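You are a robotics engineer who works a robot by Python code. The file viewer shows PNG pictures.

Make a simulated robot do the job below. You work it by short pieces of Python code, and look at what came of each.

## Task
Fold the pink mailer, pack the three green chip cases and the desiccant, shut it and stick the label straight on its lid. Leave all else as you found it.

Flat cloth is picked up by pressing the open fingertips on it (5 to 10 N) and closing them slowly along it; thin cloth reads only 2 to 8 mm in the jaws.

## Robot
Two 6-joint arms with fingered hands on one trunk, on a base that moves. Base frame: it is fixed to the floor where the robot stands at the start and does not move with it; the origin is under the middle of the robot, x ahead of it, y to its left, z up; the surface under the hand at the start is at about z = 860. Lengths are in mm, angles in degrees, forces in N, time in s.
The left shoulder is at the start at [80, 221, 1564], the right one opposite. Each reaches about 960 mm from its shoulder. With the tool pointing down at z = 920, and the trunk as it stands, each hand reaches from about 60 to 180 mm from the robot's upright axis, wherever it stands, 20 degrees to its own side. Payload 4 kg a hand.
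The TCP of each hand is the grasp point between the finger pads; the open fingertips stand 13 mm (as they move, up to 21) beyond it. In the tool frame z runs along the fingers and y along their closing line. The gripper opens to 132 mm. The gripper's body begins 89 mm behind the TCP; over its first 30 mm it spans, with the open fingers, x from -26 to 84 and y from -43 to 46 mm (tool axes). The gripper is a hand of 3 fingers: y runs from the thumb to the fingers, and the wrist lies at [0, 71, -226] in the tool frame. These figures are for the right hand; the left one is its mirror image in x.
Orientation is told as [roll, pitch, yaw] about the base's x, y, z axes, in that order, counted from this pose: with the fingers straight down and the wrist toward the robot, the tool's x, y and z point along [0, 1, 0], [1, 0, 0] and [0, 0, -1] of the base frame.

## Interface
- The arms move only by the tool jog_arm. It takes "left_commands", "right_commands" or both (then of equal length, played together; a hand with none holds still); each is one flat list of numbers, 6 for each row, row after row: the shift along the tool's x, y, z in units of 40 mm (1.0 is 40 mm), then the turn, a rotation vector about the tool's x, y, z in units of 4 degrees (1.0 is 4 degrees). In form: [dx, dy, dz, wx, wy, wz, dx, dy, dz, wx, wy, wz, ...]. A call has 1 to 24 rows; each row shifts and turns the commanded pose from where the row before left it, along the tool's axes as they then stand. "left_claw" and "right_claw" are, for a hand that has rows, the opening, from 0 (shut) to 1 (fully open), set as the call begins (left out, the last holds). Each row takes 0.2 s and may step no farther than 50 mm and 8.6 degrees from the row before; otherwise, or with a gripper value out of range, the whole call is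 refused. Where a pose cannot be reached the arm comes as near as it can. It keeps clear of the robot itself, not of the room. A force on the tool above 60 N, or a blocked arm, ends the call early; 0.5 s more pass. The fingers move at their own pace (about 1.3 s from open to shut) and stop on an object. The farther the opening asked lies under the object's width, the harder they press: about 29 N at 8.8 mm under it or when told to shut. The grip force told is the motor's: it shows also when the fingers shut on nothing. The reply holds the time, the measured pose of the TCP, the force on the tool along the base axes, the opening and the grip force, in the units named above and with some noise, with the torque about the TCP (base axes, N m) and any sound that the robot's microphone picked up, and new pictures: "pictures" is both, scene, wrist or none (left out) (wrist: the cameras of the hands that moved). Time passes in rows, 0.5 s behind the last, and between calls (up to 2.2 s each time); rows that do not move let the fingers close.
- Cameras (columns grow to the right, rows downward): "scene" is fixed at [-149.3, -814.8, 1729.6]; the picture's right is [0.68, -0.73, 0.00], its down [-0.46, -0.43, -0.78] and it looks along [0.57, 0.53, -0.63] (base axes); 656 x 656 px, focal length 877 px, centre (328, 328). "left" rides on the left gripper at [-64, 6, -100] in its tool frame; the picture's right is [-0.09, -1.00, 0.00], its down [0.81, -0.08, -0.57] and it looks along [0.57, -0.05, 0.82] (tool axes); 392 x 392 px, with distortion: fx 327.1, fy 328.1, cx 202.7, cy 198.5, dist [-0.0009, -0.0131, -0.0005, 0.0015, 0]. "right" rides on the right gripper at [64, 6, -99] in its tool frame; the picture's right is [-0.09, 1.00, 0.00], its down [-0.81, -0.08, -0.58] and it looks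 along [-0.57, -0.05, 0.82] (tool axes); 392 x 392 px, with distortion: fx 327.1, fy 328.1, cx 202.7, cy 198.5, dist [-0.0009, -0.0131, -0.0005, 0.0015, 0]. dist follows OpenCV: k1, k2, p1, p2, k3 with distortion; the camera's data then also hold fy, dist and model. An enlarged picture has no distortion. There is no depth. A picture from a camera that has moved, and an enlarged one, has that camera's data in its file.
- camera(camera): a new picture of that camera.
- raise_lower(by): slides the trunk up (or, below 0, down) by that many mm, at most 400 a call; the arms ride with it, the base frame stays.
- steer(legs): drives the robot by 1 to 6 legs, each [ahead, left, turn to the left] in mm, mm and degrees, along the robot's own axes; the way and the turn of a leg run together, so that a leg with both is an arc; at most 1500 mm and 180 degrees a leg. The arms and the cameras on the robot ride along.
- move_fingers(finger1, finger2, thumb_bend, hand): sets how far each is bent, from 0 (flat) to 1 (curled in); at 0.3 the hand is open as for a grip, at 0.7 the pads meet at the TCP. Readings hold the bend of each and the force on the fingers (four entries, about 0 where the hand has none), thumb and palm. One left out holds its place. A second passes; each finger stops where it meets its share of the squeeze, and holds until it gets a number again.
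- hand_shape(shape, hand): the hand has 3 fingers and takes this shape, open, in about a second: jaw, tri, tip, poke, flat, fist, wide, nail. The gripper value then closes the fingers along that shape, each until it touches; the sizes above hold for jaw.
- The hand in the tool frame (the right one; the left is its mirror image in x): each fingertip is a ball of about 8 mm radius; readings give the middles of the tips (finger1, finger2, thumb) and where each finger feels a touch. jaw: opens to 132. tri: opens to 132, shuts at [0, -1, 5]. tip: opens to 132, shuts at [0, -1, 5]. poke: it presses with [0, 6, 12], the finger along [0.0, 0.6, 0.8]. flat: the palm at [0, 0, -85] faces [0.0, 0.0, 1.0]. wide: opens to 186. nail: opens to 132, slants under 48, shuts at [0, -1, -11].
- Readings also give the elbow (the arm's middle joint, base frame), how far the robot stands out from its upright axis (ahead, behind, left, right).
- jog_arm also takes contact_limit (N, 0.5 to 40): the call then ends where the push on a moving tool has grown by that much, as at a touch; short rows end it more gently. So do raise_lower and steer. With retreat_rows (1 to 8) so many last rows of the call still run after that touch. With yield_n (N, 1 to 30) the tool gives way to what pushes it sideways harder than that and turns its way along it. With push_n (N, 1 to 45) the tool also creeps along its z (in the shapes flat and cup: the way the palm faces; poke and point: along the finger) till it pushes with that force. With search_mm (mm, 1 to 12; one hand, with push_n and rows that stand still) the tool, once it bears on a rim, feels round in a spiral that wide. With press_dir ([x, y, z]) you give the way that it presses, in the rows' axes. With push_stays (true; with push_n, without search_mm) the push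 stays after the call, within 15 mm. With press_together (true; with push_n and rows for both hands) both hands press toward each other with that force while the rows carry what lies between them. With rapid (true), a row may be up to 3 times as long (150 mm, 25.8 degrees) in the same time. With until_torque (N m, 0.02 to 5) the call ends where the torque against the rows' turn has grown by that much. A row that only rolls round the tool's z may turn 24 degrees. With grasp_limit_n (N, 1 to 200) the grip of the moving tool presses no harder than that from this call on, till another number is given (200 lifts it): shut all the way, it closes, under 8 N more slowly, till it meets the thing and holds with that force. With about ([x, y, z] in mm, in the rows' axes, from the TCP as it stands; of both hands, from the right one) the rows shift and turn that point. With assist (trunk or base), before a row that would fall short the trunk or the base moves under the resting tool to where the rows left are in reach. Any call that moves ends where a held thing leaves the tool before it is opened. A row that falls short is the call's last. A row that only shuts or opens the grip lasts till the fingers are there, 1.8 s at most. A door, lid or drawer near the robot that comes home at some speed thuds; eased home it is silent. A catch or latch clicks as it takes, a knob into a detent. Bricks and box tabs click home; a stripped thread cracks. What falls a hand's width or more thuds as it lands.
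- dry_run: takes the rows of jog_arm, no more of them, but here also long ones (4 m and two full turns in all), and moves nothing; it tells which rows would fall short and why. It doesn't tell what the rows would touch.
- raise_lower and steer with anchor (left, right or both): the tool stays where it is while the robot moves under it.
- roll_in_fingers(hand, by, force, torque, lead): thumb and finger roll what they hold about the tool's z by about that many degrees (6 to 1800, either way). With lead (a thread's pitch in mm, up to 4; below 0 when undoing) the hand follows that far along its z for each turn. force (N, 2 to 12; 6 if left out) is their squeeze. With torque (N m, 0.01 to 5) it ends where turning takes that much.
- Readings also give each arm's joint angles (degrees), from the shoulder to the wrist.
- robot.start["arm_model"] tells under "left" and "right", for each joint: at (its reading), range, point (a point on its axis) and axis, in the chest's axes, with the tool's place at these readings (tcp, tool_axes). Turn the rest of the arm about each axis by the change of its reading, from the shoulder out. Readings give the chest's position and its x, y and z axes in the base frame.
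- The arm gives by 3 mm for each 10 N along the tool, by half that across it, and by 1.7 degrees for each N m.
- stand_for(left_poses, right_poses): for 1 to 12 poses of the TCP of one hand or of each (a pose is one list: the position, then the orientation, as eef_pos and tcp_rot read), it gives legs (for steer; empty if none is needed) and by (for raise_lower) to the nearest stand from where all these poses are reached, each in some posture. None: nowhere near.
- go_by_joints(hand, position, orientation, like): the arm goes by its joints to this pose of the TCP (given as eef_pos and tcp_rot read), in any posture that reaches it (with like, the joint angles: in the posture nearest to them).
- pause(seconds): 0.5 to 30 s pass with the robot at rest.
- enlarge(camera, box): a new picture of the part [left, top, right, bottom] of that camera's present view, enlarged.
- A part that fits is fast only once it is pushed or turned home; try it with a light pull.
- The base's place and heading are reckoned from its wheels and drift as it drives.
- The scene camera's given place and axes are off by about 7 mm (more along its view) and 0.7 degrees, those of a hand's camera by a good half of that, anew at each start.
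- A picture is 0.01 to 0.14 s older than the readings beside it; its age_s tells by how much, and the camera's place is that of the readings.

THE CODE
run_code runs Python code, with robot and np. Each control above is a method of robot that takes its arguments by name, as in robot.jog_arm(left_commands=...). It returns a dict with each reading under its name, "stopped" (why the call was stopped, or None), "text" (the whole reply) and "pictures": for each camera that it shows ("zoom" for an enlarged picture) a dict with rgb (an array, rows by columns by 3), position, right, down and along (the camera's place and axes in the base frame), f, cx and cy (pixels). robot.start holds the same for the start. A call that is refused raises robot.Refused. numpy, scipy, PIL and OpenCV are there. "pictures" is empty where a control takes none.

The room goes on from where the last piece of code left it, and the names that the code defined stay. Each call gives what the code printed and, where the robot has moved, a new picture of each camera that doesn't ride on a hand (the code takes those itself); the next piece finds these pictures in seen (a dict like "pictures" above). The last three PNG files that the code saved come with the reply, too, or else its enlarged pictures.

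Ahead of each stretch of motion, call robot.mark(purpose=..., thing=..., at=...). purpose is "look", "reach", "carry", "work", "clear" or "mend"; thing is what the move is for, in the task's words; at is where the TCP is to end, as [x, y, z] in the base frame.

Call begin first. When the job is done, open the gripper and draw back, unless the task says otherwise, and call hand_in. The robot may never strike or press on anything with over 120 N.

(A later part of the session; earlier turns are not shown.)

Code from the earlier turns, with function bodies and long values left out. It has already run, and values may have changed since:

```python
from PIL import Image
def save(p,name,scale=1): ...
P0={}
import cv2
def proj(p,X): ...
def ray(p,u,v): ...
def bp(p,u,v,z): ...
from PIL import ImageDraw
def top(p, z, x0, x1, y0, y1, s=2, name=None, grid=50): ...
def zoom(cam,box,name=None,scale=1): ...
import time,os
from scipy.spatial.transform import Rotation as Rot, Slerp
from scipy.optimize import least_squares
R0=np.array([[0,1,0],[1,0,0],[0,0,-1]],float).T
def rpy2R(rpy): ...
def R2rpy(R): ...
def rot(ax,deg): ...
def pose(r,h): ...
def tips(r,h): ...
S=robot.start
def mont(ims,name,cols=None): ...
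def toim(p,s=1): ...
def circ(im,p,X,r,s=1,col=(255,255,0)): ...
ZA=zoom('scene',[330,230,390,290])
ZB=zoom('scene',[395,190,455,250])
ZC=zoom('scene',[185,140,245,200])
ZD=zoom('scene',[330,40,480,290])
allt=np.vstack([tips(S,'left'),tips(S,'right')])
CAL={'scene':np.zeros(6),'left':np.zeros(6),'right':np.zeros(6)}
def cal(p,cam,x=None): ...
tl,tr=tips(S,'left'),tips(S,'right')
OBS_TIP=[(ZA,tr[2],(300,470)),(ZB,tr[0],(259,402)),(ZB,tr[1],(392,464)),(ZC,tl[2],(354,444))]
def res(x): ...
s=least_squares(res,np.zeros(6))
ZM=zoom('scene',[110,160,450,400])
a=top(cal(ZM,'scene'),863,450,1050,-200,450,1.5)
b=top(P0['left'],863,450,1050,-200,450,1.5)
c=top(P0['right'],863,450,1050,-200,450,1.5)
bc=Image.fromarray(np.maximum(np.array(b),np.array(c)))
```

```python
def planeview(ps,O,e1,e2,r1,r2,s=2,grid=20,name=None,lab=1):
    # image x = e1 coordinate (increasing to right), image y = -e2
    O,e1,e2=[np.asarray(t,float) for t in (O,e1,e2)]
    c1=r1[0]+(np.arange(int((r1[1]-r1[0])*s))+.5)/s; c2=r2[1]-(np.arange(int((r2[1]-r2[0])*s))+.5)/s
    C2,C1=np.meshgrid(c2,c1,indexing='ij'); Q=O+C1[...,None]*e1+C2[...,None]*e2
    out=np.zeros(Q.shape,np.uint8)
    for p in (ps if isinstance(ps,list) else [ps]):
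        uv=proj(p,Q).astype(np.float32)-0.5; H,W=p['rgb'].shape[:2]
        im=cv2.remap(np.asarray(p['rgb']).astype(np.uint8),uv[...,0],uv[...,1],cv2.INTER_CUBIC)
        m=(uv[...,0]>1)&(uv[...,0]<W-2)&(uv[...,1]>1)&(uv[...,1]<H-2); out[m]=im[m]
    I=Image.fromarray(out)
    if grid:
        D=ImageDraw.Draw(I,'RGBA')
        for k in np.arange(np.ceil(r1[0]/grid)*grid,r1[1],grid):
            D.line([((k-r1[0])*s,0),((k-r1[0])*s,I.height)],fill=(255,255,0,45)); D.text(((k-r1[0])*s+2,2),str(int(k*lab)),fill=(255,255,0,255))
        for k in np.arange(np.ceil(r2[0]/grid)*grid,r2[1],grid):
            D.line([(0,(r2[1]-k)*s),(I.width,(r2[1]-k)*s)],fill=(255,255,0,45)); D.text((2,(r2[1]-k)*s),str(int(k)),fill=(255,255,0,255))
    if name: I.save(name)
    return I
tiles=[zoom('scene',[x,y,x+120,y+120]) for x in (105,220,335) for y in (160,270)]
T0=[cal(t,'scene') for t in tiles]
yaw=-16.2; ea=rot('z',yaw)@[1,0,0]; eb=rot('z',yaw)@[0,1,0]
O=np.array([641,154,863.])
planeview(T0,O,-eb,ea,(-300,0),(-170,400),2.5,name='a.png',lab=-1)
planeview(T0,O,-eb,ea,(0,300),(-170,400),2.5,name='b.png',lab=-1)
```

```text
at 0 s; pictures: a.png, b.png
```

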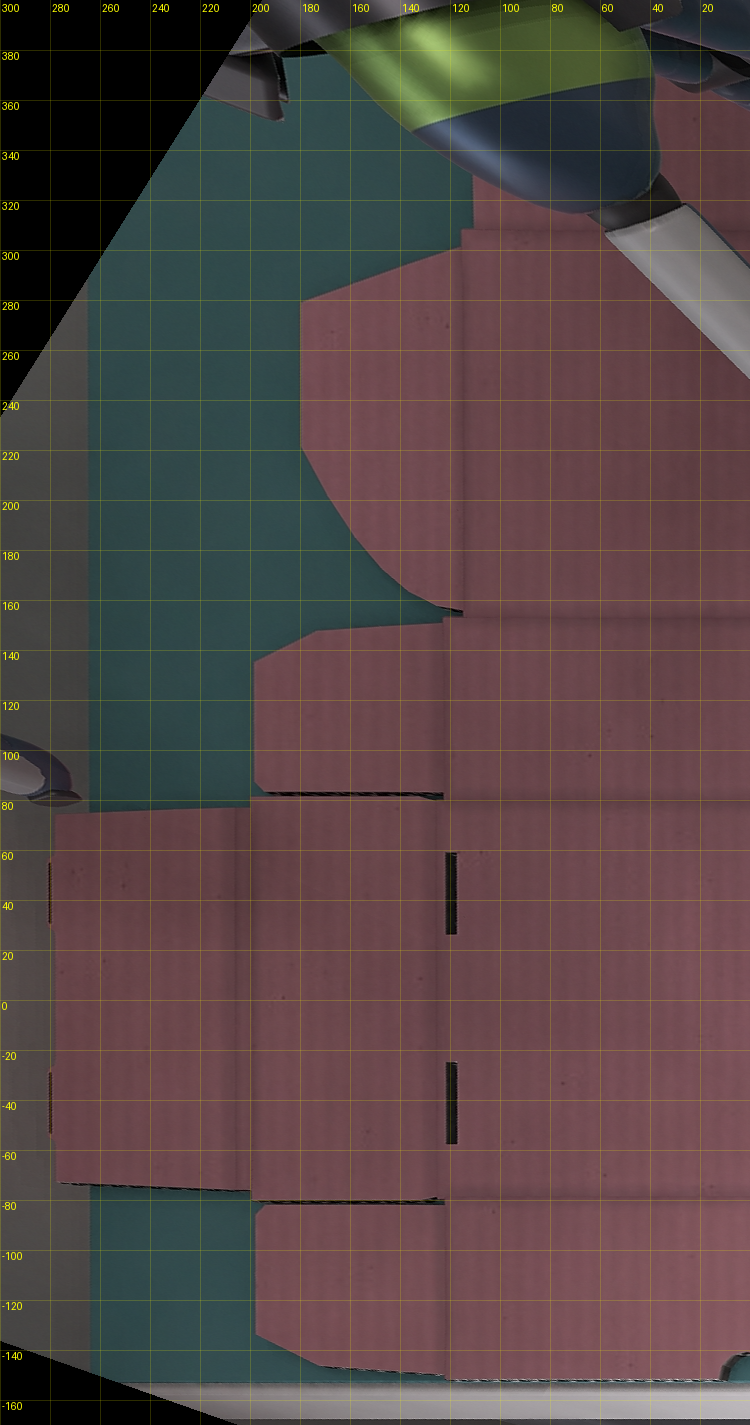

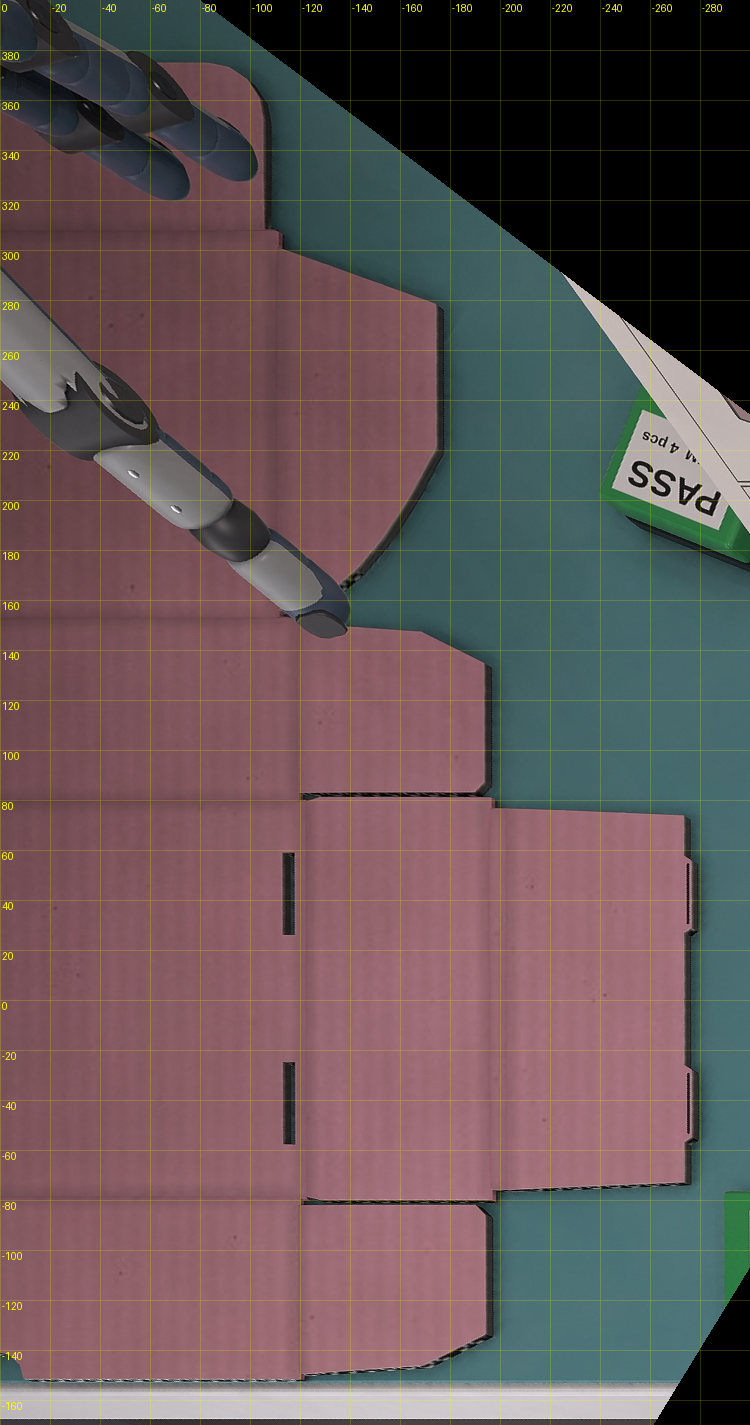

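```python
p,R=pose(S,'right')
zs=[cal(zoom('scene',[330,y,480,y+150]),'scene') for y in (30,150)]
a=planeview(zs,p,R[:,1],-R[:,2],(-130,150),(-30,320),3)
b=planeview(zs,p-12*R[:,0],R[:,1],-R[:,2],(0,120),(-30,320),3)
mont([a,b],'a.png')
for h in ['left','right']:
    m=S['arm_model'][h]; T=np.array(m['tool_axes']); 
    print(h,[(T@(np.array(q)-m['tcp'])).round(1) for q in m['point'][5:]],T@m['axis'][6])
```

```text
left [array([   0. ,   70.6, -225.6]), array([   0. ,   25.7, -172. ])] [ 0.    0.64 -0.77]
right [array([   0. ,   70.8, -225.7]), array([   0. ,   25.8, -172. ])] [ 0.   -0.64  0.77]
at 0 s; pictures: a.png
```

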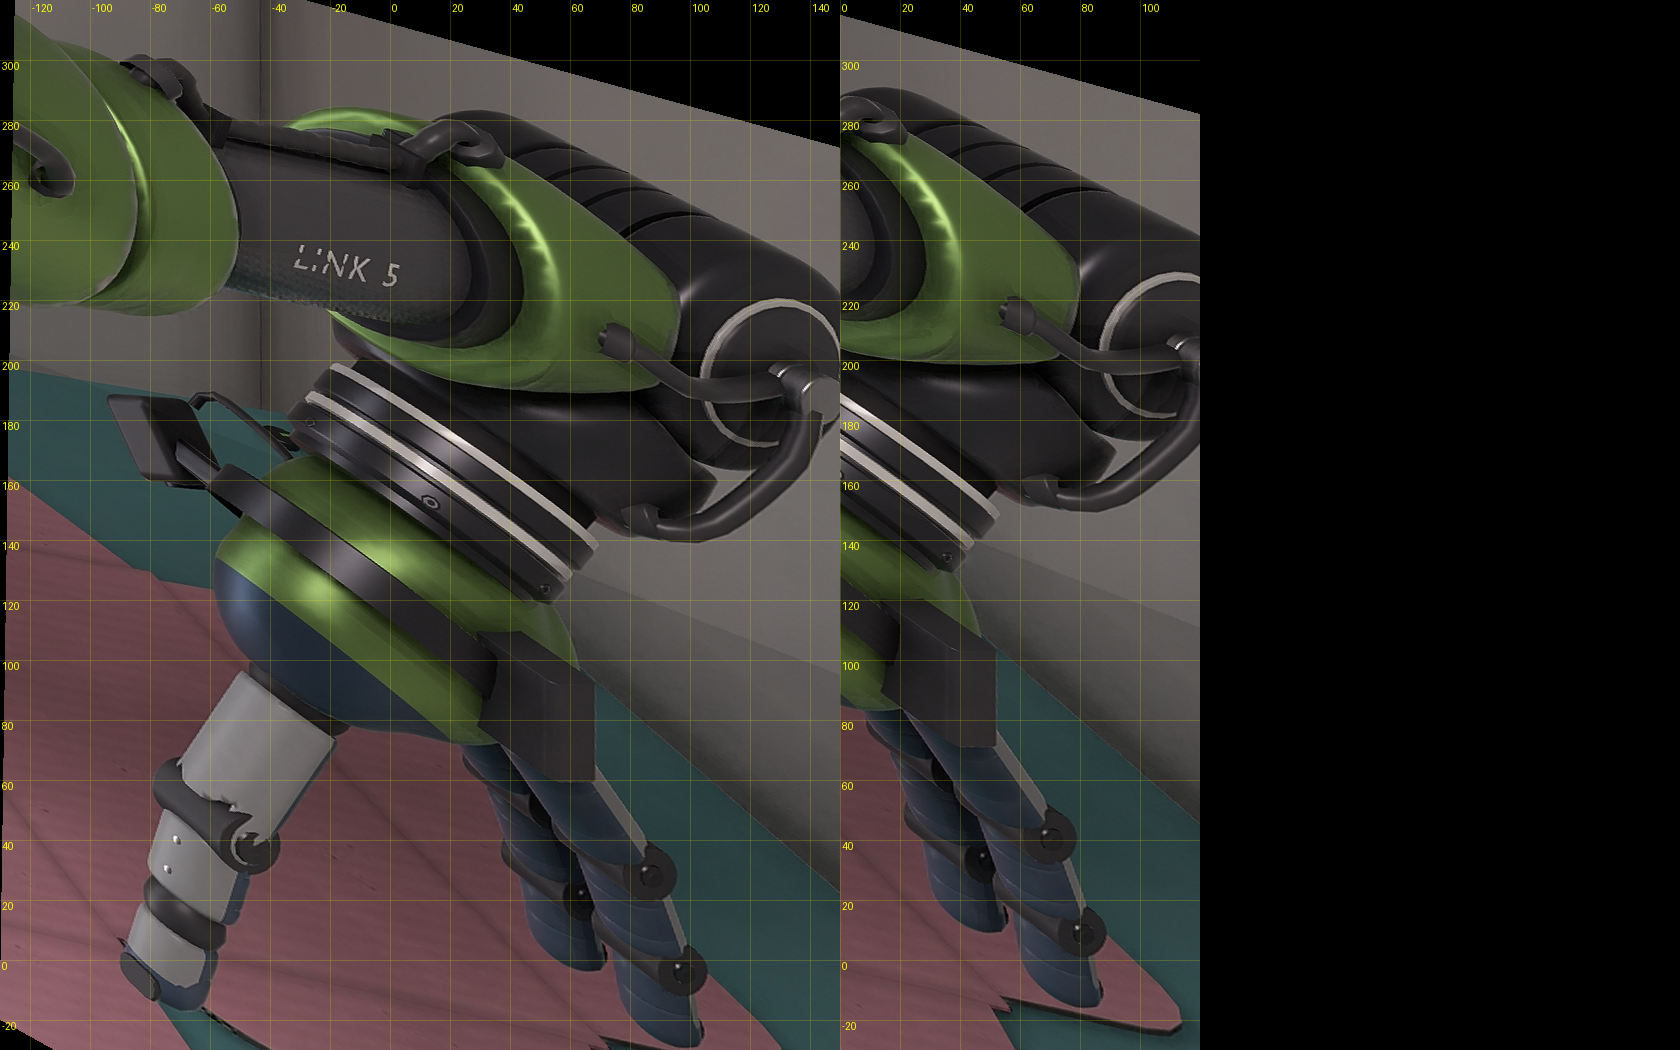

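```python
src=r'''
import numpy as np
from scipy.spatial.transform import Rotation as Rot, Slerp
JI=[0,1,3,4,5,6]
def rodr(ax,th):
    K=np.array([[0,-ax[2],ax[1]],[ax[2],0,-ax[0]],[-ax[1],ax[0],0]]); return np.eye(3)+np.sin(th)*K+(1-np.cos(th))*K@K
AM={}
for h in ['left','right']:
    m=robot.start['arm_model'][h]
    ax=np.array(m['axis'])[JI]; ax/=np.linalg.norm(ax,axis=1)[:,None]
    U,_,Vt=np.linalg.svd(np.array(m['tool_axes']).T)
    AM[h]=dict(at=np.array(m['at'])[JI],rng=np.array(m['range'])[JI],pt=np.array(m['point'])[JI],ax=ax,tcp=np.array(m['tcp']),R=U@Vt)
# table frame T: a (depth), b (left), z above the table
TF=dict(O=np.array([642.3,155.9,860.]),R=rot('z',-16.2))
def T2W(p): return np.asarray(p,float)@TF['R'].T+TF['O']
def W2T(p): return (np.asarray(p,float)-TF['O'])@TF['R']
def poseT(r,h):
    p,R=pose(r,h); return W2T(p),TF['R'].T@R
def tipsT(r,h): return W2T(tips(r,h))
def chestT(r): 
    U,_,Vt=np.linalg.svd(np.array(r['chest axes']).T)
    return W2T(r['chest position']),TF['R'].T@(U@Vt)
def fk(h,q,ch):
    m=AM[h]; R=ch[1].copy(); t=ch[0].copy(); pts=[];axs=[]
    for i in range(6):
        pts.append(R@m['pt'][i]+t); axs.append(R@m['ax'][i])
        Ri=rodr(m['ax'][i],np.radians(q[i]-m['at'][i])); t=t+R@(m['pt'][i]-Ri@m['pt'][i]); R=R@Ri
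    return R@m['tcp']+t,R@m['R'],np.array(pts),np.array(axs)
def ik(h,p,R,ch,q0,it=60,clip=True):
    q=np.array(q0,float); rng=AM[h]['rng']
    for k in range(it):
        pc,Rc,pts,axs=fk(h,q,ch)
        e=np.r_[(p-pc)/300,Rot.from_matrix(R@Rc.T).as_rotvec()]
        if np.linalg.norm(e)<2e-4: break
        J=np.vstack([np.cross(axs,pc-pts).T/300,axs.T])
        dq=np.degrees(np.linalg.solve(J.T@J+1e-4*np.eye(6),J.T@e)); n=np.abs(dq).max()
        q+=dq*min(1,20/n)
        if clip: q=np.clip(q,rng[:,0],rng[:,1])
    return q,np.linalg.norm(e)*300
def margin(h,q):
    rng=AM[h]['rng']; return np.minimum(q-rng[:,0],rng[:,1]-q).min()
def qof(r,h): return np.array(r[h+'_joint angles'])[JI]
def finger_chain(ty,tz,side):
    # joints of a digit whose tip is at (|y| signed toward own side, z)
    b=np.array([33.,-90]); L=[49,33.5,22.5]; t=np.array([ty,tz])
    d=np.linalg.norm(t-b); best=None
    for c in np.linspace(0,90,181):
        an=np.radians([0,-c,-c*1.35]); P=np.cumsum([[l*np.sin(x),l*np.cos(x)] for l,x in zip(L,an)],0)
        e=abs(np.linalg.norm(P[-1])-d)
        if c>=14 and (best is None or e<best[0]): best=(e,P)
    P=best[1]; th=np.arctan2(t[0]-b[0],t[1]-b[1])-np.arctan2(P[-1,0],P[-1,1])
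    P=P@np.array([[np.cos(th),-np.sin(th)],[np.sin(th),np.cos(th)]])*d/np.linalg.norm(P[-1])
    P=np.vstack([[0,0],P])+b; P[:,0]*=side; return P
def tipyz(w):
    y=8+w/2; return y, 13-8*((y-41)/33)**2
_hs={}
def hand_spheres(h,w):
    key=(h,round(w))
    if key in _hs: return _hs[key]
    y,z=tipyz(w); S=[];N=[]; sg=1 if h=='right' else -1
    for nm,x,side in [('f1',12*sg,1),('f2',-12*sg,1),('th',0,-1)]:
        P=finger_chain(y+(0.7 if side<0 else 0),z-(1 if side<0 else 0),side)
        for i,(n,r) in enumerate([(7,11),(5,10),(4,9)]):
            for s in np.linspace(0,1,n,endpoint=False):
                q=P[i]*(1-s)+P[i+1]*s; S.append([x,q[0],q[1],r]); N.append(nm)
        S.append([x,P[3,0],P[3,1],8.3]); N.append(nm+'tip')
    for yy,zz in [(-18,-113),(0,-113),(20,-113),(5,-135)]: S.append([0,yy,zz,28]); N.append('palm')
    for xx in (-16,16): S.append([xx,36,-97,14]); N.append('palm')
    S+= [[0,12,-155,37],[0,28,-175,38],[0,48,-198,42],[0,71,-226,55]]; N+=['wrist']*4
    S+= [[69*sg,6,-106,20],[45*sg,6,-118,14]]; N+=['cam']*2
    _hs[key]=(np.array(S),np.array(N)); return _hs[key]
def hand_world(h,p,R,w):
    S,N=hand_spheres(h,w); return np.c_[S[:,:3]@R.T+p,S[:,3]],N
def arm_spheres(h,q,ch):
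    _,_,pts,axs=fk(h,q,ch); S=[]
    for s in np.linspace(0,1,8): S.append(np.r_[pts[1]*(1-s)+pts[2]*s,62])
    for s in np.linspace(0,1,8): S.append(np.r_[pts[3]*(1-s)+pts[4]*s,52-12*s])
    return np.array(S),np.array(['upper']*8+['fore']*8)
def ssd(A,B):
    d=np.linalg.norm(A[:,None,:3]-B[None,:,:3],axis=2)-A[:,None,3]-B[None,:,3]
    i,j=np.unravel_index(d.argmin(),d.shape); return d[i,j],i,j
# blank: polygons in flat (a,b); mid-plane z=1.4
def mir(P,sa,sb): return np.array(P,float)*[sa,sb]
PAN={'base':(None,None,None,mir([(-80,-123.5),(80,-123.5),(80,123.5),(-80,123.5)],1,1)),
 'F':('base',(-80,0),(0,1),mir([(80,-120.5),(152.6,-120.5),(152.6,120.5),(80,120.5)],-1,1)),
 'B':('base',(80,0),(0,-1),mir([(80,-120.5),(152.6,-120.5),(152.6,120.5),(80,120.5)],1,1)),
 'lid':('B',(152.6,0),(0,-1),mir([(152.6,-113),(307.5,-113),(307.5,113),(152.6,113)],1,1)),
 'tuck':('lid',(307.5,0),(0,-1),mir([(307.5,-108.5),(350,-108.5),(367,-101),(374.5,-84),(374.5,84),(367,101),(350,108.5),(307.5,108.5)],1,1))}
for n,sb in (('L',1),('R',-1)):
    ear=[(82.5,120.5),(150,120.5),(147,171),(134,196),(87,196),(82.5,191)]
    PAN['eF'+n]=('F',(0,120.5*sb),(sb,0),mir(ear,-1,sb)); PAN['eB'+n]=('B',(0,120.5*sb),(sb,0),mir(ear,1,sb))
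    PAN['o'+n]=('base',(0,123.5*sb),(sb,0),mir([(-80.5,123.5),(80.5,123.5),(80.5,197.3),(-80.5,197.3)],1,sb))
    PAN['s'+n]=('o'+n,(0,197.3*sb),(sb,0),mir([(-76.5,197.3),(76.5,197.3),(76.5,203.3),(-76.5,203.3)],1,sb))
    PAN['i'+n]=('s'+n,(0,203.3*sb),(sb,0),mir([(-76.5,203.3),(76.5,203.3),(73.7,276),(-73.7,276)],1,sb))
    PAN['w'+n]=('lid',(0,113*sb),(sb,0),mir([(154.5,113),(300.5,113),(278.5,177),(221,177),(201,166),(185,156),(172,145),(163,135),(157,124)],1,sb))
def box_frames(st):
    Fr={'base':(rot('z',st.get('yaw',0)),np.array([st.get('a',0),st.get('b',0),1.4]))}
    for n,(par,pt,ax,_) in PAN.items():
        if par is None: continue
        Rp,tp=Fr[par]; Ri=rodr(np.r_[ax,0.],np.radians(st.get(n,0))); c=np.r_[pt,0.]
        Fr[n]=(Rp@Ri,tp+Rp@(c-Ri@c))
    return Fr
def box_polys(st):
    Fr=box_frames(st); return {n:np.c_[PAN[n][3],np.zeros(len(PAN[n][3]))]@Fr[n][0].T+Fr[n][1] for n in PAN}
def bpt(st,n,a,b,z=0):
    R,t=box_frames(st)[n]; return R@np.array([a,b,z],float)+t
def poly_dist(P,Q):
    A=P; B=np.roll(P,-1,0); E=B-A; D=Q[:,None,:2]-A[None]
    s=np.clip((D*E).sum(2)/(E*E).sum(1),0,1); d=np.linalg.norm(D-s[...,None]*E,axis=2).min(1)
    cr=E[None,:,0]*D[...,1]-E[None,:,1]*D[...,0]; ins=(cr>=0).all(1)|(cr<=0).all(1)
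    return np.sqrt(np.where(ins,0,d)**2+Q[:,2]**2)
def box_clear(st,S,N,thr=8,skip=()):
    Fr=box_frames(st); out={}
    for n in PAN:
        if n in skip: continue
        R,t=Fr[n]; d=poly_dist(PAN[n][3],(S[:,:3]-t)@R)-S[:,3]-1.4; i=d.argmin()
        if d[i]<thr: out[n]=(str(N[i]),round(float(d[i]),1))
    return out
def draw_box(p,st,s=1,col=(255,255,0),im=None):
    im=im or toim(p,s); D=ImageDraw.Draw(im)
    for n,P in box_polys(st).items():
        Q=np.vstack([np.linspace(P[i],P[(i+1)%len(P)],6) for i in range(len(P))])
        uv=proj(p,T2W(Q))*s
        for u0,u1 in zip(uv[:-1],uv[1:]):
            if np.abs(u0).max()<5000 and np.abs(u1).max()<5000: D.line([tuple(u0),tuple(u1)],fill=col)
    return im
def ori(yaw=0,pitch=0,roll=0):
    # yaw about z first, then lean: pitch about b, roll about a
    return rot('x',roll)@rot('y',pitch)@rot('z',yaw)@R0
def thumb(w): y,z=tipyz(w); return np.array([0,-y-0.7,z-1])
def fing(w): y,z=tipyz(w); return np.array([0,y,z])
'''
open('lib1.py','w').write(src); exec(src)
ch=chestT(S); print(ch)
for h in ['left','right']:
    print(fk(h,qof(S,h),ch)[0],poseT(S,h)[0],R2rpy(poseT(S,h)[1]))
print(finger_chain(74,5,1),finger_chain(8,5,1))
r=robot.camera(camera='scene'); print(r.keys())
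draw_box(cal(ZM,'scene'),{},1.5).save('a.png')
```

```text
(array([-567.26, -326.42,  705.2 ]), array([[ 0.96, -0.28,  0.  ],
       [ 0.28,  0.96,  0.  ],
       [-0.  , -0.  ,  1.  ]]))
[ 61.06  85.75 177.58] [ 64.68  87.42 173.3 ] [ -0.1 -28.6  16.2]
[ 105.62 -301.77  176.49] [ 109.05 -300.09  171.5 ] [-0.   0.2 16.2]
[[ 33.   -90.  ]
 [ 60.19 -49.21]
 [ 69.81 -17.11]
 [ 74.     5.  ]] [[ 33.   -90.  ]
 [ 38.84 -41.35]
 [ 22.78 -11.96]
 [  8.     5.  ]]
dict_keys(['stopped', 'text', 'taken', 'pictures'])
at 0 s; pictures: a.png
```

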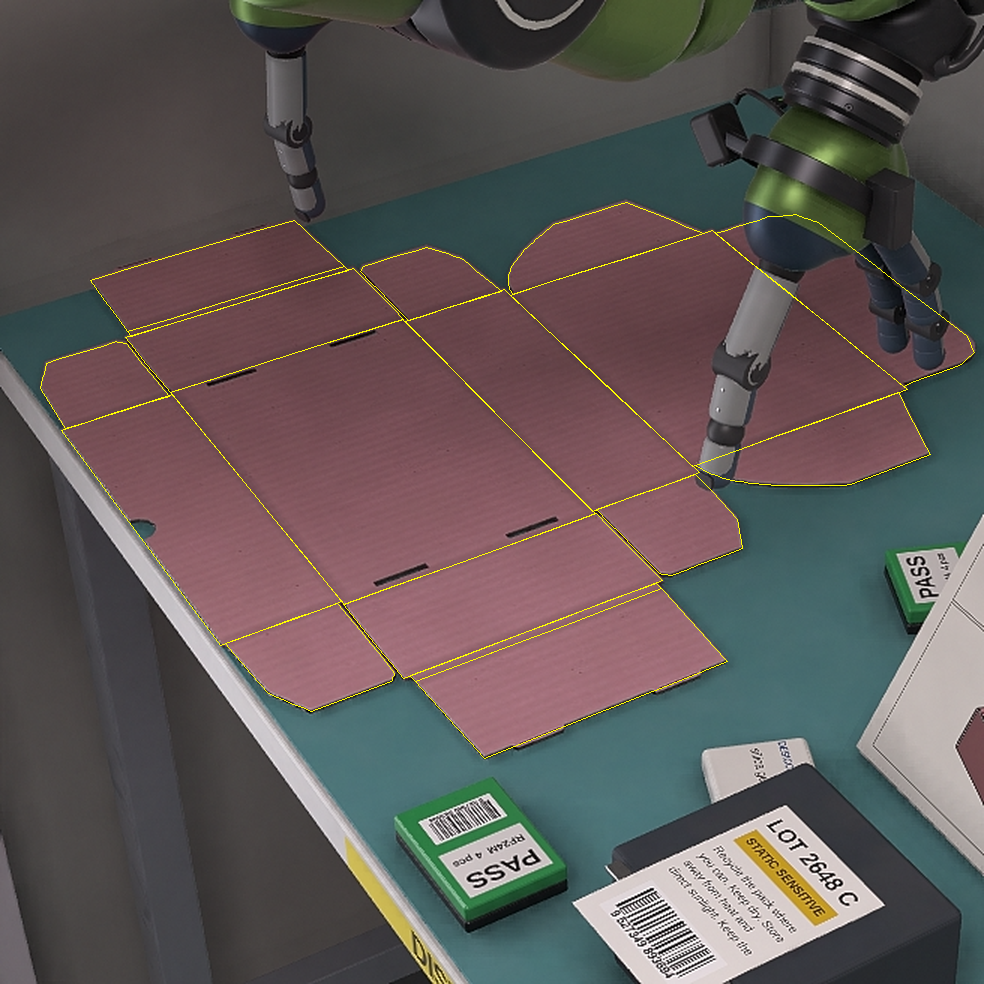

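```python
def allik(h,p,R,ch):
    sols=[]
    for q4 in (0,90,-90,150,-150):
        for q5 in (-70,60):
            for q6 in (0,110,-110):
                q,e=ik(h,np.array(p,float),R,ch,[0,30,70,q4,q5,q6],it=30)
                if e<0.5 and not any(np.abs(q-s).max()<3 for s in sols): sols.append(q)
    return sols
keys=[('left',(0,40,15),ori(90)),('left',(-90,30,15),ori(90)),('left',(-90,30,15),ori(0)),('left',(-90,30,15),ori(-90)),('left',(-90,30,90),ori(0)),
('right',(-190,-70,40),ori(0,-45)),('right',(-90,-70,100),ori(0,-45)),('right',(-90,-200,60),ori(-90)),('right',(-90,-200,60),ori(0)),('right',(130,-170,40),ori(-90,0,45)),('right',(130,-170,40),ori(90,0,45)),
('right',(7,-639,15),ori(-60)),('right',(190,-290,15),ori(-60)),('right',(-90,-440,80),ori(0,-80))]
for cha,chb,chz in [(-520,-100,600),(-520,-100,480),(-560,-100,520)]:
    print('chest',cha,chb,chz)
    for h,p,R in keys:
        s=allik(h,p,R,(np.array([cha,chb,chz],float),np.eye(3)))
        print('  ',h,p,R2rpy(R).round(),[x.round().astype(int).tolist() for x in s])
```

```text
chest -520 -100 600
   left (0, 40, 15) [ 0.  0. 90.] [[-1, 10, 87, 40, -94, 95], [-1, 10, 87, -140, 94, -85]]
   left (-90, 30, 15) [ 0.  0. 90.] [[-3, -4, 103, 40, -95, 98], [-3, -4, 103, -140, 95, -82]]
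   left (-90, 30, 15) [0. 0. 0.] []
   left (-90, 30, 15) [  0.   0. -90.] [[-24, 1, 97, -39, -112, -76], [-24, 1, 97, 141, 112, 104]]
   left (-90, 30, 90) [0. 0. 0.] []
   right (-190, -70, 40) [  0. -45.   0.] [[-60, -14, 114, -4, -98, 59]]
   right (-90, -70, 100) [  0. -45.   0.] [[-46, -3, 114, -4, -107, 44]]
   right (-90, -200, 60) [  0.   0. -90.] [[-8, -3, 109, 40, -98, 107], [-8, -3, 109, -140, 98, -73]]
   right (-90, -200, 60) [0. 0. 0.] []
   right (130, -170, 40) [  0.  45. -90.] []
   right (130, -170, 40) [  0. -45.  90.] [[-4, 33, 53, 5, -86, -86]]
   right (7, -639, 15) [  0.   0. -60.] [[38, 47, 26, 15, -111, 23]]
   right (190, -290, 15) [  0.   0. -60.] []
   right (-90, -440, 80) [  0. -80.   0.] [[39, -29, 115, 29, -56, -50], [39, -29, 115, -151, 56, 130]]
chest -520 -100 480
   left (0, 40, 15) [ 0.  0. 90.] [[-1, 13, 103, 43, -109, 108], [-1, 13, 103, -137, 109, -72]]
   left (-90, 30, 15) [ 0.  0. 90.] [[-3, 0, 119, 43, -110, 112], [-3, 0, 119, -137, 110, -68]]
   left (-90, 30, 15) [0. 0. 0.] []
   left (-90, 30, 15) [  0.   0. -90.] []
   left (-90, 30, 90) [0. 0. 0.] []
   right (-190, -70, 40) [  0. -45.   0.] []
   right (-90, -70, 100) [  0. -45.   0.] []
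   right (-90, -200, 60) [  0.   0. -90.] [[-8, 4, 123, 44, -113, 121], [-8, 4, 123, -136, 113, -59]]
   right (-90, -200, 60) [0. 0. 0.] []
   right (130, -170, 40) [  0.  45. -90.] [[6, 33, 57, 85, -96, 90], [6, 33, 57, -95, 96, -90]]
   right (130, -170, 40) [  0. -45.  90.] [[-4, 33, 73, 5, -106, -84]]
   right (7, -639, 15) [  0.   0. -60.] []
   right (190, -290, 15) [  0.   0. -60.] [[3, 57, 29, 34, -106, 61], [3, 56, 29, -146, 106, -119]]
   right (-90, -440, 80) [  0. -80.   0.] [[39, -30, 135, 25, -74, -40], [39, -30, 135, -155, 74, 140]]
chest -560 -100 520
   left (0, 40, 15) [ 0.  0. 90.] [[-1, 17, 90, 41, -103, 102], [-1, 17, 90, -139, 103, -78]]
   left (-90, 30, 15) [ 0.  0. 90.] [[-3, 4, 108, 42, -105, 106], [-3, 4, 108, -138, 105, -74]]
   left (-90, 30, 15) [0. 0. 0.] []
   left (-90, 30, 15) [  0.   0. -90.] []
   left (-90, 30, 90) [0. 0. 0.] []
   right (-190, -70, 40) [  0. -45.   0.] [[-54, -8, 122, -4, -111, 52]]
   right (-90, -70, 100) [  0. -45.   0.] []
   right (-90, -200, 60) [  0.   0. -90.] [[-7, 7, 112, 42, -108, 115], [-7, 7, 112, -138, 108, -65]]
   right (-90, -200, 60) [0. 0. 0.] []
   right (130, -170, 40) [  0.  45. -90.] [[5, 54, 10, 83, -93, 64], [5, 52, 14, 83, -93, 66], [5, 54, 11, -97, 93, -116]]
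   right (130, -170, 40) [  0. -45.  90.] [[-4, 41, 54, 5, -94, -86]]
   right (7, -639, 15) [  0.   0. -60.] []
   right (190, -290, 15) [  0.   0. -60.] []
   right (-90, -440, 80) [  0. -80.   0.] [[33, -25, 125, 22, -67, -35], [33, -25, 125, -158, 67, 145]]
at 0 s; pictures: none, as the robot has not moved
```

```python
keys+=[('right',(190,-290,15),ori(-130)),('right',(190,-290,15),ori(50)),('right',(7,-639,15),ori(-150)),('left',(-90,30,15),ori(160)),('left',(-90,30,15),ori(-160)),('right',(130,-170,40),ori(0,-45)),('right',(30,-170,40),ori(-90,0,30))]
for cha,chb,chz in [(-500,-120,710),(-450,-120,710),(-500,-120,650)]:
    print('chest',cha,chb,chz)
    for h,p,R in keys:
        s=allik(h,p,R,(np.array([cha,chb,chz],float),np.eye(3)))
        print('  ',h,p,R2rpy(R).round(),[x.round().astype(int).tolist() for x in s if x[4]<0 or len(s)==1])
```

```text
chest -500 -120 710
   left (0, 40, 15) [ 0.  0. 90.] [[1, 9, 69, 40, -82, 81]]
   left (-90, 30, 15) [ 0.  0. 90.] [[0, -5, 86, 40, -83, 84]]
   left (-90, 30, 15) [0. 0. 0.] []
   left (-90, 30, 15) [  0.   0. -90.] [[-23, -1, 81, -37, -97, -66]]
   left (-90, 30, 90) [0. 0. 0.] []
   right (-190, -70, 40) [  0. -45.   0.] [[-65, -11, 93, -4, -80, 66]]
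   right (-90, -70, 100) [  0. -45.   0.] [[-50, -4, 97, -4, -89, 50]]
   right (-90, -200, 60) [  0.   0. -90.] [[-12, -6, 94, 40, -81, 98]]
   right (-90, -200, 60) [0. 0. 0.] []
   right (130, -170, 40) [  0.  45. -90.] []
   right (130, -170, 40) [  0. -45.  90.] []
   right (7, -639, 15) [  0.   0. -60.] []
   right (190, -290, 15) [  0.   0. -60.] []
   right (-90, -440, 80) [  0. -80.   0.] [[39, -27, 94, 38, -40, -63]]
   right (190, -290, 15) [   0.    0. -130.] []
   right (190, -290, 15) [ 0.  0. 50.] []
   right (7, -639, 15) [   0.    0. -150.] [[42, 24, 48, 42, -65, 92]]
   left (-90, 30, 15) [  0.   0. 160.] [[-10, -15, 94, 10, -41, 165]]
   left (-90, 30, 15) [   0.    0. -160.] [[-19, -13, 93, -31, -52, -127]]
   right (130, -170, 40) [  0. -45.   0.] [[-21, 18, 58, -2, -72, 22]]
   right (30, -170, 40) [  0.  30. -90.] [[0, 18, 49, 71, -83, 68]]
chest -450 -120 710
   left (0, 40, 15) [ 0.  0. 90.] [[2, 1, 79, 40, -83, 82]]
   left (-90, 30, 15) [ 0.  0. 90.] [[0, -13, 93, 40, -83, 84]]
   left (-90, 30, 15) [0. 0. 0.] []
   left (-90, 30, 15) [  0.   0. -90.] [[-26, -8, 88, -36, -99, -63]]
   left (-90, 30, 90) [0. 0. 0.] []
   right (-190, -70, 40) [  0. -45.   0.] [[-75, -14, 95, -5, -80, 75]]
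   right (-90, -70, 100) [  0. -45.   0.] [[-57, -9, 101, -4, -90, 57]]
   right (-90, -200, 60) [  0.   0. -90.] [[-14, -13, 101, 39, -79, 99]]
   right (-90, -200, 60) [0. 0. 0.] []
   right (130, -170, 40) [  0.  45. -90.] []
   right (130, -170, 40) [  0. -45.  90.] [[-7, 25, 47, 5, -72, -85]]
   right (7, -639, 15) [  0.   0. -60.] []
   right (190, -290, 15) [  0.   0. -60.] []
   right (-90, -440, 80) [  0. -80.   0.] [[53, -32, 96, 44, -47, -79]]
   right (190, -290, 15) [   0.    0. -130.] [[0, 29, 39, 41, -48, 107]]
   right (190, -290, 15) [ 0.  0. 50.] []
   right (7, -639, 15) [   0.    0. -150.] [[46, 16, 60, 41, -70, 91]]
   left (-90, 30, 15) [  0.   0. 160.] [[-12, -22, 100, 8, -39, 167]]
   left (-90, 30, 15) [   0.    0. -160.] [[-24, -20, 98, -34, -53, -122]]
   right (130, -170, 40) [  0. -45.   0.] [[-23, 10, 70, -2, -75, 24]]
   right (30, -170, 40) [  0.  30. -90.] [[0, 8, 63, 71, -84, 72]]
chest -500 -120 650
   left (0, 40, 15) [ 0.  0. 90.] [[1, 7, 82, 40, -90, 88]]
   left (-90, 30, 15) [ 0.  0. 90.] [[0, -7, 98, 40, -91, 91]]
   left (-90, 30, 15) [0. 0. 0.] []
   left (-90, 30, 15) [  0.   0. -90.] [[-23, -3, 93, -38, -105, -73]]
   left (-90, 30, 90) [0. 0. 0.] []
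   right (-190, -70, 40) [  0. -45.   0.] [[-65, -13, 104, -4, -90, 65]]
   right (-90, -70, 100) [  0. -45.   0.] [[-50, -4, 106, -4, -99, 50]]
   right (-90, -200, 60) [  0.   0. -90.] [[-12, -6, 104, 39, -89, 104]]
   right (-90, -200, 60) [0. 0. 0.] []
   right (130, -170, 40) [  0.  45. -90.] []
   right (130, -170, 40) [  0. -45.  90.] [[-6, 32, 47, 5, -78, -85]]
   right (7, -639, 15) [  0.   0. -60.] [[38, 45, 22, 15, -104, 21]]
   right (190, -290, 15) [  0.   0. -60.] []
   right (-90, -440, 80) [  0. -80.   0.] [[39, -31, 107, 33, -47, -55]]
   right (190, -290, 15) [   0.    0. -130.] [[0, 36, 38, 38, -53, 112]]
   right (190, -290, 15) [ 0.  0. 50.] []
   right (7, -639, 15) [   0.    0. -150.] [[42, 20, 65, 39, -74, 101]]
   left (-90, 30, 15) [  0.   0. 160.] [[-10, -16, 106, 9, -51, 167]]
   left (-90, 30, 15) [   0.    0. -160.] [[-19, -15, 104, -28, -60, -133]]
   right (130, -170, 40) [  0. -45.   0.] [[-21, 15, 72, -2, -83, 21]]
   right (30, -170, 40) [  0.  30. -90.] [[0, 13, 67, 70, -87, 81]]
at 0 s; pictures: none, as the robot has not moved
```

```python
src=r'''
HANDS=['left','right']
def interp(A,B,n,ease=False):
    sl=Slerp([0,1],Rot.from_matrix([A[1],B[1]])); s=np.arange(1,n+1)/n
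    if ease: s=0.5*s+0.5*(1-np.cos(np.pi*s))/2
    return [(np.asarray(A[0],float)*(1-t)+np.asarray(B[0],float)*t,sl(min(t,1)).as_matrix()) for t in s]
def pdist(A,B): return np.linalg.norm(np.asarray(A[0],float)-B[0]),np.degrees(Rot.from_matrix(A[1].T@B[1]).magnitude())
def resample(wps,mm=35,deg=7,n=None,smooth=0):
    dense=[(np.asarray(wps[0][0],float),wps[0][1])]
    for A,B in zip(wps[:-1],wps[1:]):
        d,a=pdist(A,B); dense+=interp(A,B,max(1,int(np.ceil(max(d/mm,a/deg)*8))))
    if smooth:
        P=np.array([x[0] for x in dense])
        for _ in range(smooth): P[1:-1]=(P[:-2]+2*P[1:-1]+P[2:])/4
        dense=[(p,x[1]) for p,x in zip(P,dense)]
    c=[0]
    for A,B in zip(dense[:-1],dense[1:]):
        d,a=pdist(A,B); c.append(c[-1]+max(d/mm,a/deg,1e-9))
    c=np.array(c); n=n or max(1,int(np.ceil(c[-1]-1e-6))); out=[]
    for t in np.arange(1,n+1)/n*c[-1]:
        i=min(np.searchsorted(c,t-1e-12),len(c)-1); i=max(i,1); f=np.clip((t-c[i-1])/(c[i]-c[i-1]),0,1)
        A,B=dense[i-1],dense[i]
        out.append((A[0]*(1-f)+B[0]*f,A[1]@Rot.from_rotvec(Rot.from_matrix(A[1].T@B[1]).as_rotvec()*f).as_matrix()))
    return out
def rows(start,path):
    out=[]; pc,Rc=start
    for p,R in path:
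        out+=list(Rc.T@(np.asarray(p,float)-pc)/40)+list(np.degrees(Rot.from_matrix(Rc.T@R).as_rotvec())/4); pc,Rc=np.asarray(p,float),R
    return [float(x) for x in out]
def show(r,hs=HANDS):
    print('t',r.get('time'),'stopped:',r.get('stopped'),{k:v for k,v in r.items() if 'sound' in k or 'heard' in k})
    for h in hs:
        p,R=poseT(r,h); 
        print(' ',h,'p',p.round(1),'rpy',R2rpy(R).round(1),'dcmd',(p-CMD[h][0]).round(1),np.degrees(Rot.from_matrix(R@CMD[h][1].T).as_rotvec()).round(1),'F',(np.array(r[h+'_force'])@TF['R']).round(1),'M',(np.array(r[h+'_torque'])@TF['R']).round(2),'w',r[h+'_grip_width'],'gf',r[h+'_finger_force'],'ff',r[h+'_finger forces'],'q',qof(r,h).round())
    known=set(robot.start.keys())
    ex={k:v for k,v in r.items() if k not in known}
    if ex: print('  extra',ex)
def sync(h,r=None):
    CMD[h]=poseT(r or ST['r'],h)
def go(L=None,R=None,wl=None,wr=None,quiet=False,**kw):
    paths={h:list(p) for h,p in (('left',L),('right',R)) if p is not None}
    n=max(len(p) for p in paths.values())
    for p in paths.values(): p+= [p[-1]]*(n-len(p))
    pics=kw.pop('pictures',None)
    for k in range(0,n,24):
        a=dict(kw)
        for h,p in paths.items():
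            a[h+'_commands']=rows(CMD[h],p[k:k+24]); w=wl if h=='left' else wr
            if w is not None and k==0: a[h+'_claw']=float(np.clip(w/132,0,1))
        if pics and k+24>=n: a['pictures']=pics
        r=robot.jog_arm(**a); ST['r']=r; LOG.append(r)
        for h,p in paths.items(): CMD[h]=(np.asarray(p[k:k+24][-1][0],float),p[k:k+24][-1][1])
        if r['stopped']: print('STOPPED',r['stopped']); break
    if not quiet: show(r)
    return r
def dry(L=None,R=None):
    a={}; n=max(len(p) for p in (L,R) if p is not None)
    for h,p in (('left',L),('right',R)):
        if p is not None:
            p=list(p)+[p[-1]]*(n-len(p)); idx=np.unique(np.linspace(0,n-1,min(n,24)).round().astype(int))
            a[h+'_commands']=rows(CMD[h],[p[i] for i in idx])
    print(robot.dry_run(**a)['text'])
def check(L=None,R=None,wl=None,wr=None,st=None,ch=None,q0=None,start=None,thr=8,skip=(),every=1):
    r=ST['r']; ch=ch or chestT(r); q={h:(q0[h] if q0 and h in q0 else qof(r,h)) for h in HANDS}
    P={'left':L,'right':R}; n=max(len(p) for p in (L,R) if p is not None)
    W={'left':r['left_grip_width'] if wl is None else wl,'right':r['right_grip_width'] if wr is None else wr}
    for i in range(n):
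        s=f'{i:2d} '; SS={}
        for h in HANDS:
            ps=(start or CMD)[h] if P[h] is None else P[h][min(i,len(P[h])-1)]
            qq,e=ik(h,np.asarray(ps[0],float),ps[1],ch,q[h]); dq=np.abs(qq-q[h]).max(); q[h]=qq
            w=W[h][min(i,len(W[h])-1)] if hasattr(W[h],'__len__') else W[h]
            A,N=hand_world(h,np.asarray(ps[0],float),ps[1],w); A2,N2=arm_spheres(h,qq,ch); SS[h]=(np.vstack([A,A2]),np.r_[N,N2])
            A,N=SS[h]; on=A[:,0]+A[:,3]*0.7>-156; zt=(A[on,2]-A[on,3]).min() if on.any() else 999
            if P[h] is not None or i==0:
                s+=f'| {h[0]} {np.round(ps[0]).astype(int)} q{qq.round().astype(int)} '+(f'ERR{e:.0f} ' if e>1 else '')+(f'dq{dq:.0f} ' if dq>15 and i else '')+(f'tab{zt:.0f} ' if zt<10 else '')+(f'wall{275-(A[:,1]+A[:,3]).max():.0f} ' if (A[:,1]+A[:,3]).max()>255 else '')
            if st is not None:
                c=box_clear(st[min(i,len(st)-1)] if isinstance(st,list) else st,A,N,thr,skip)
                if c: s+=h[0]+str(c).replace("'",'')+' '
        d,a,b=ssd(SS['left'][0],SS['right'][0])
        if d<30: s+=f'| L-R {d:.0f} {SS["left"][1][a]}/{SS["right"][1][b]}'
        if i%every==0 or i==n-1 or 'ERR' in s: print(s)
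    return q
def snap(cam): 
    p=robot.camera(camera=cam)['pictures'][cam]; RAW[cam]=p; return cal(p,cam)
def zs(box,cam='scene'): return cal(zoom(cam,box),cam)
def mark(purpose,thing,at): robot.mark(purpose=purpose,thing=thing,at=[float(x) for x in T2W(at)])
'''
open('lib2.py','w').write(src); exec(src)
ST={'r':S}; LOG=[]; RAW={}
CMD={h:poseT(S,h) for h in HANDS}
ch0=chestT(S); Rr=rot('z',16.4)   # robot heading in T
def rel(pT,RT,cht=(-500,-120,640)):  # where the hand must be now so that after the drive it is at pT,RT
    return ch0[0]+Rr@(np.array(pT,float)-cht), Rr@RT
Lg=rel((0,45,90),ori(90)); Rg=rel((-240,-190,130),ori(0,-45))
PL=resample([CMD['left'],Lg],n=14); PR=resample([CMD['right'],Rg],n=14)
check(PL,PR,100,132); dry(PL,PR)
```

```text
0 | l [ 50  79 172] q[   0   36   58    3 -106    7] | r [  80 -302  173] q[  -6   41   48    4 -115    7] ERR74 
 1 | l [ 36  71 171] q[   0   34   61    6 -109   14] | r [  51 -303  175] q[  -7   32   65    5 -115    9] ERR107 dq17 
 2 | l [ 22  63 169] q[   0   32   64   10 -111   21] | r [  22 -304  177] q[  -8   25   78    6 -115   11] ERR121 
 3 | l [  8  55 168] q[   0   30   67   13 -112   28] | r [  -7 -306  178] q[ -10   19   88    6 -115   13] ERR126 
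 4 | l [ -6  47 167] q[   0   28   70   17 -113   36] | r [ -36 -307  180] q[ -11   13   97    6 -115   15] ERR122 
 5 | l [-21  38 166] q[   0   26   73   21 -113   43] | r [ -65 -309  182] q[ -13    7  105    6 -115   17] ERR111 
 6 | l [-35  30 164] q[   0   24   76   24 -113   51] | r [ -95 -310  183] q[ -16    1  111    6 -115   19] ERR94 
 7 | l [-49  22 163] q[   0   22   79   27 -112   58] | r [-124 -312  185] q[ -19   -4  117    6 -115   22] ERR72 
 8 | l [-63  14 162] q[   0   19   82   30 -112   65] | r [-153 -313  187] q[ -23  -10  122    5 -115   25] ERR45 
 9 | l [-77   6 160] q[   1   17   85   33 -110   72] | r [-182 -314  188] q[ -27  -15  126    4 -115   29] ERR16 
10 | l [-92  -2 159] q[   1   15   88   36 -108   79] | r [-211 -316  190] q[ -34  -21  130    3 -113   34] 
11 | l [-106  -11  158] q[   1   12   91   38 -106   85] | r [-240 -317  192] q[ -41  -26  132    1 -108   41] 
12 | l [-120  -19  156] q[   2   10   94   40 -104   91] | r [-269 -319  194] q[ -51  -30  134   -1 -103   51] 
13 | l [-134  -27  155] q[   2    7   96   41 -102   97] | r [-298 -320  195] q[ -63  -33  135   -5 -100   62] 
right hand would fall short: row 1, 2, 3, 4, 5, 6, 7, 8, 9, 10, 11, 12, 13, 14 (row 1: joint 5 at its end (1 is at the shoulder); short by 29.0 mm and 3.0 degrees; another posture of the arm reaches the last pose; with assist the robot looks for a place from which the rows are in reach)
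left fingertips at the last pose, as now bent (base frame): [[516.0, 240.0, 1011.0], [492.0, 240.0, 1011.0], [505.0, 91.0, 1012.0]]
right fingertips at the last pose, as now bent (base frame): [[318.0, -57.0, 1106.0], [318.0, -81.0, 1106.0], [212.0, -69.0, 1001.0]]
at 0 s; pictures: scene
```

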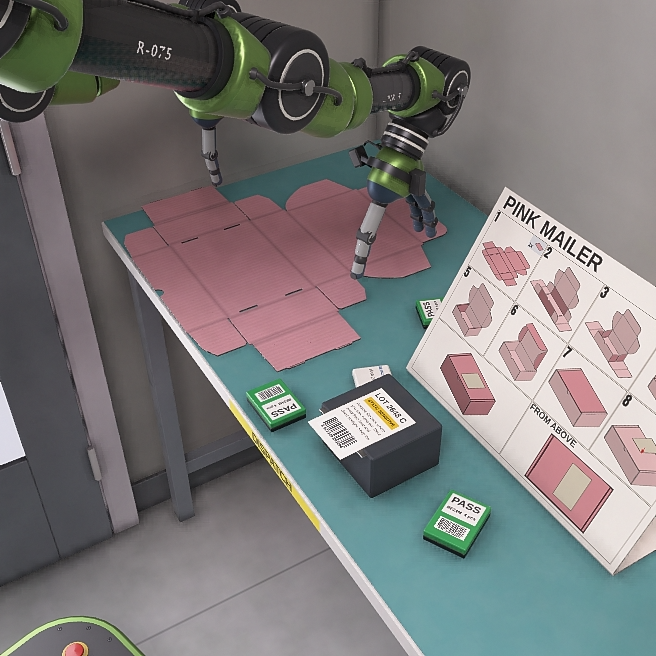

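```python
CH=(-520,-120,650)
Lg=rel((0,45,85),ori(90),CH); Rg=rel((-205,-215,115),ori(0,-45),CH)
p0=CMD['right'][0]
PL=resample([CMD['left'],Lg],n=13); PR=resample([CMD['right'],(p0+[-25,0,3],Rr@ori(0,-18)),(p0+[-130,-5,3],Rr@ori(0,-36)),Rg],n=13)
check(PL,PR,100,132); dry(PL,PR)
```

```text
0 | l [ 51  79 171] q[   0   36   57    3 -106    7] | r [ 100 -300  173] q[  -6   43   45    4 -115    6] ERR43 
 1 | l [ 37  71 168] q[   0   34   60    7 -108   15] | r [  92 -300  174] q[  -6   35   60    3 -115    7] ERR48 dq15 
 2 | l [ 23  62 166] q[   0   32   63   11 -110   23] | r [  79 -300  174] q[  -7   28   72    3 -115    8] ERR39 
 3 | l [  9  54 163] q[   0   30   66   14 -111   30] | r [  47 -302  174] q[  -8   19   85    3 -115    9] ERR31 
 4 | l [ -4  46 161] q[   0   28   68   18 -111   38] | r [  16 -303  174] q[ -10   11   95    2 -115   11] ERR11 
 5 | l [-18  37 158] q[   0   26   71   22 -111   46] | r [ -16 -305  174] q[ -13    4  104    1 -112   13] 
 6 | l [-32  29 155] q[   0   24   74   25 -111   54] | r [ -48 -308  174] q[ -15   -2  110    1 -110   15] 
 7 | l [-46  21 153] q[   0   22   77   29 -110   61] | r [ -80 -311  173] q[ -18   -7  114    0 -109   17] 
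 8 | l [-60  12 150] q[   1   20   79   32 -108   68] | r [-111 -315  173] q[ -21  -12  119    0 -107   21] 
 9 | l [-74   4 148] q[   1   18   82   35 -106   75] | r [-143 -318  172] q[ -25  -17  122    0 -104   24] 
10 | l [-87  -5 145] q[   1   15   85   37 -104   82] | r [-175 -322  171] q[ -30  -22  126   -1 -101   29] 
11 | l [-101  -13  143] q[   2   13   88   39 -102   89] | r [-207 -325  171] q[-36 -27 128  -2 -98  35] 
12 | l [-115  -21  140] q[  2  10  90  41 -99  95] | r [-238 -329  170] q[-44 -31 130  -3 -95  43] 
right hand would fall short: row 1, 2, 3, 4, 5, 6, 7, 8, 9, 10, 11, 12, 13 (row 1: joint 5 at its end (1 is at the shoulder); short by 9.0 mm and 6.0 degrees; another posture of the arm reaches the last pose; with assist the robot looks for a place from which the rows are in reach)
left fingertips at the last pose, as now bent (base frame): [[536.0, 241.0, 996.0], [512.0, 240.0, 996.0], [524.0, 92.0, 997.0]]
right fingertips at the last pose, as now bent (base frame): [[373.0, -82.0, 1081.0], [373.0, -106.0, 1081.0], [268.0, -94.0, 976.0]]
at 0 s; pictures: scene
```

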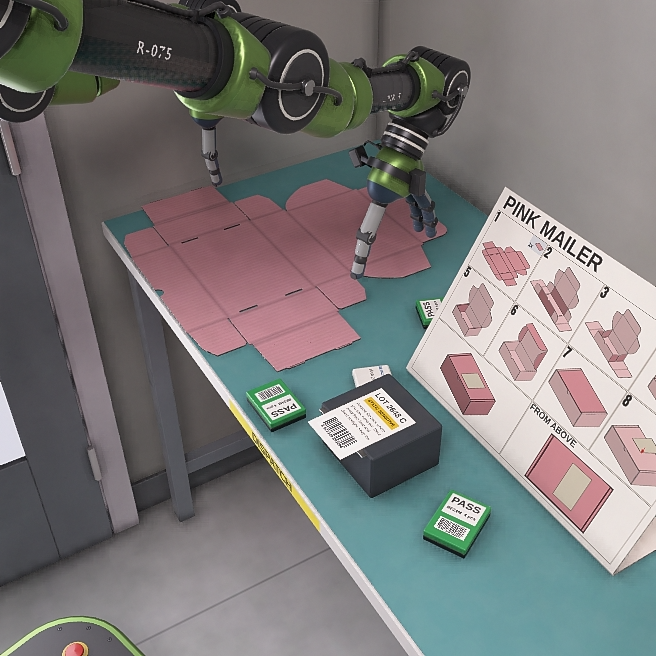

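```python
src=r'''
def jpath(h,A,B,qa,ch=None,n=None,mm=40,deg=7.5,qb=None):
    ch=ch or chestT(ST['r'])
    qa=np.array(qa,float)
    if qb is None: qb=qa
    qb,e=ik(h,np.asarray(B[0],float),B[1],ch,qb,it=200)
    if e>1: print('goal unreachable',e,qb)
    pa,Ra,_,_=fk(h,qa,ch); dp=A[0]-pa; dr=Rot.from_matrix(A[1]@Ra.T).as_rotvec(); W=[A]
    for t in np.linspace(0,1,41)[1:]:
        p,R,_,_=fk(h,qa*(1-t)+qb*t,ch); W.append((p+dp*(1-t),Rot.from_rotvec(dr*(1-t)).as_matrix()@R))
    W[-1]=(np.asarray(B[0],float),B[1])
    return resample(W,mm,deg,n)
'''
open('lib3.py','w').write(src); exec(src)
PR=jpath('right',CMD['right'],Rg,qof(S,'right'),n=13,qb=[-44,-31,130,-3,-95,43])
check(PL,PR,100,132); dry(PL,PR)
print([np.round(pdist(a,b),1) for a,b in zip(PR[:-1],PR[1:])][:3])
```

```text
0 | l [ 51  79 171] q[   0   36   57    3 -106    7] | r [  94 -283  144] q[  -8   54   19    3 -109    8] 
 1 | l [ 37  71 168] q[   0   34   60    7 -108   15] | r [  75 -267  118] q[ -11   45   32    3 -110   11] 
 2 | l [ 23  62 166] q[   0   32   63   11 -110   23] | r [  50 -255   95] q[ -14   37   42    2 -110   14] 
 3 | l [  9  54 163] q[   0   30   66   14 -111   30] | r [  21 -245   77] q[ -17   29   52    1 -108   17] 
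 4 | l [ -4  46 161] q[   0   28   68   18 -111   38] | r [ -12 -241   64] q[ -20   22   62    1 -107   20] 
 5 | l [-18  37 158] q[   0   26   71   22 -111   46] | r [ -47 -241   58] q[ -24   14   72    0 -105   24] 
 6 | l [-32  29 155] q[   0   24   74   25 -111   54] | r [ -83 -246   59] q[ -27    7   82    0 -104   27] 
 7 | l [-46  21 153] q[   0   22   77   29 -110   61] | r [-116 -256   67] q[ -30   -1   91   -1 -102   30] 
 8 | l [-60  12 150] q[   1   20   79   32 -108   68] | r [-147 -268   80] q[ -33   -7  100   -2 -101   33] 
 9 | l [-74   4 148] q[   1   18   82   35 -106   75] | r [-175 -282   98] q[-36 -14 108  -2 -99  36] 
10 | l [-87  -5 145] q[   1   15   85   37 -104   82] | r [-199 -297  119] q[-39 -20 116  -3 -98  38] 
11 | l [-101  -13  143] q[   2   13   88   39 -102   89] | r [-220 -313  143] q[-41 -26 123  -3 -97  41] 
12 | l [-115  -21  140] q[  2  10  90  41 -99  95] | r [-238 -329  170] q[-44 -31 130  -3 -95  43] 
every row is in reach
left fingertips at the last pose, as now bent (base frame): [[536.0, 241.0, 996.0], [512.0, 240.0, 996.0], [524.0, 92.0, 997.0]]
right fingertips at the last pose, as now bent (base frame): [[373.0, -82.0, 1081.0], [373.0, -106.0, 1081.0], [268.0, -95.0, 976.0]]
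[array([35.8,  3.9]), array([35.8,  4. ]), array([35.8,  4.1])]
at 0 s; pictures: scene
```

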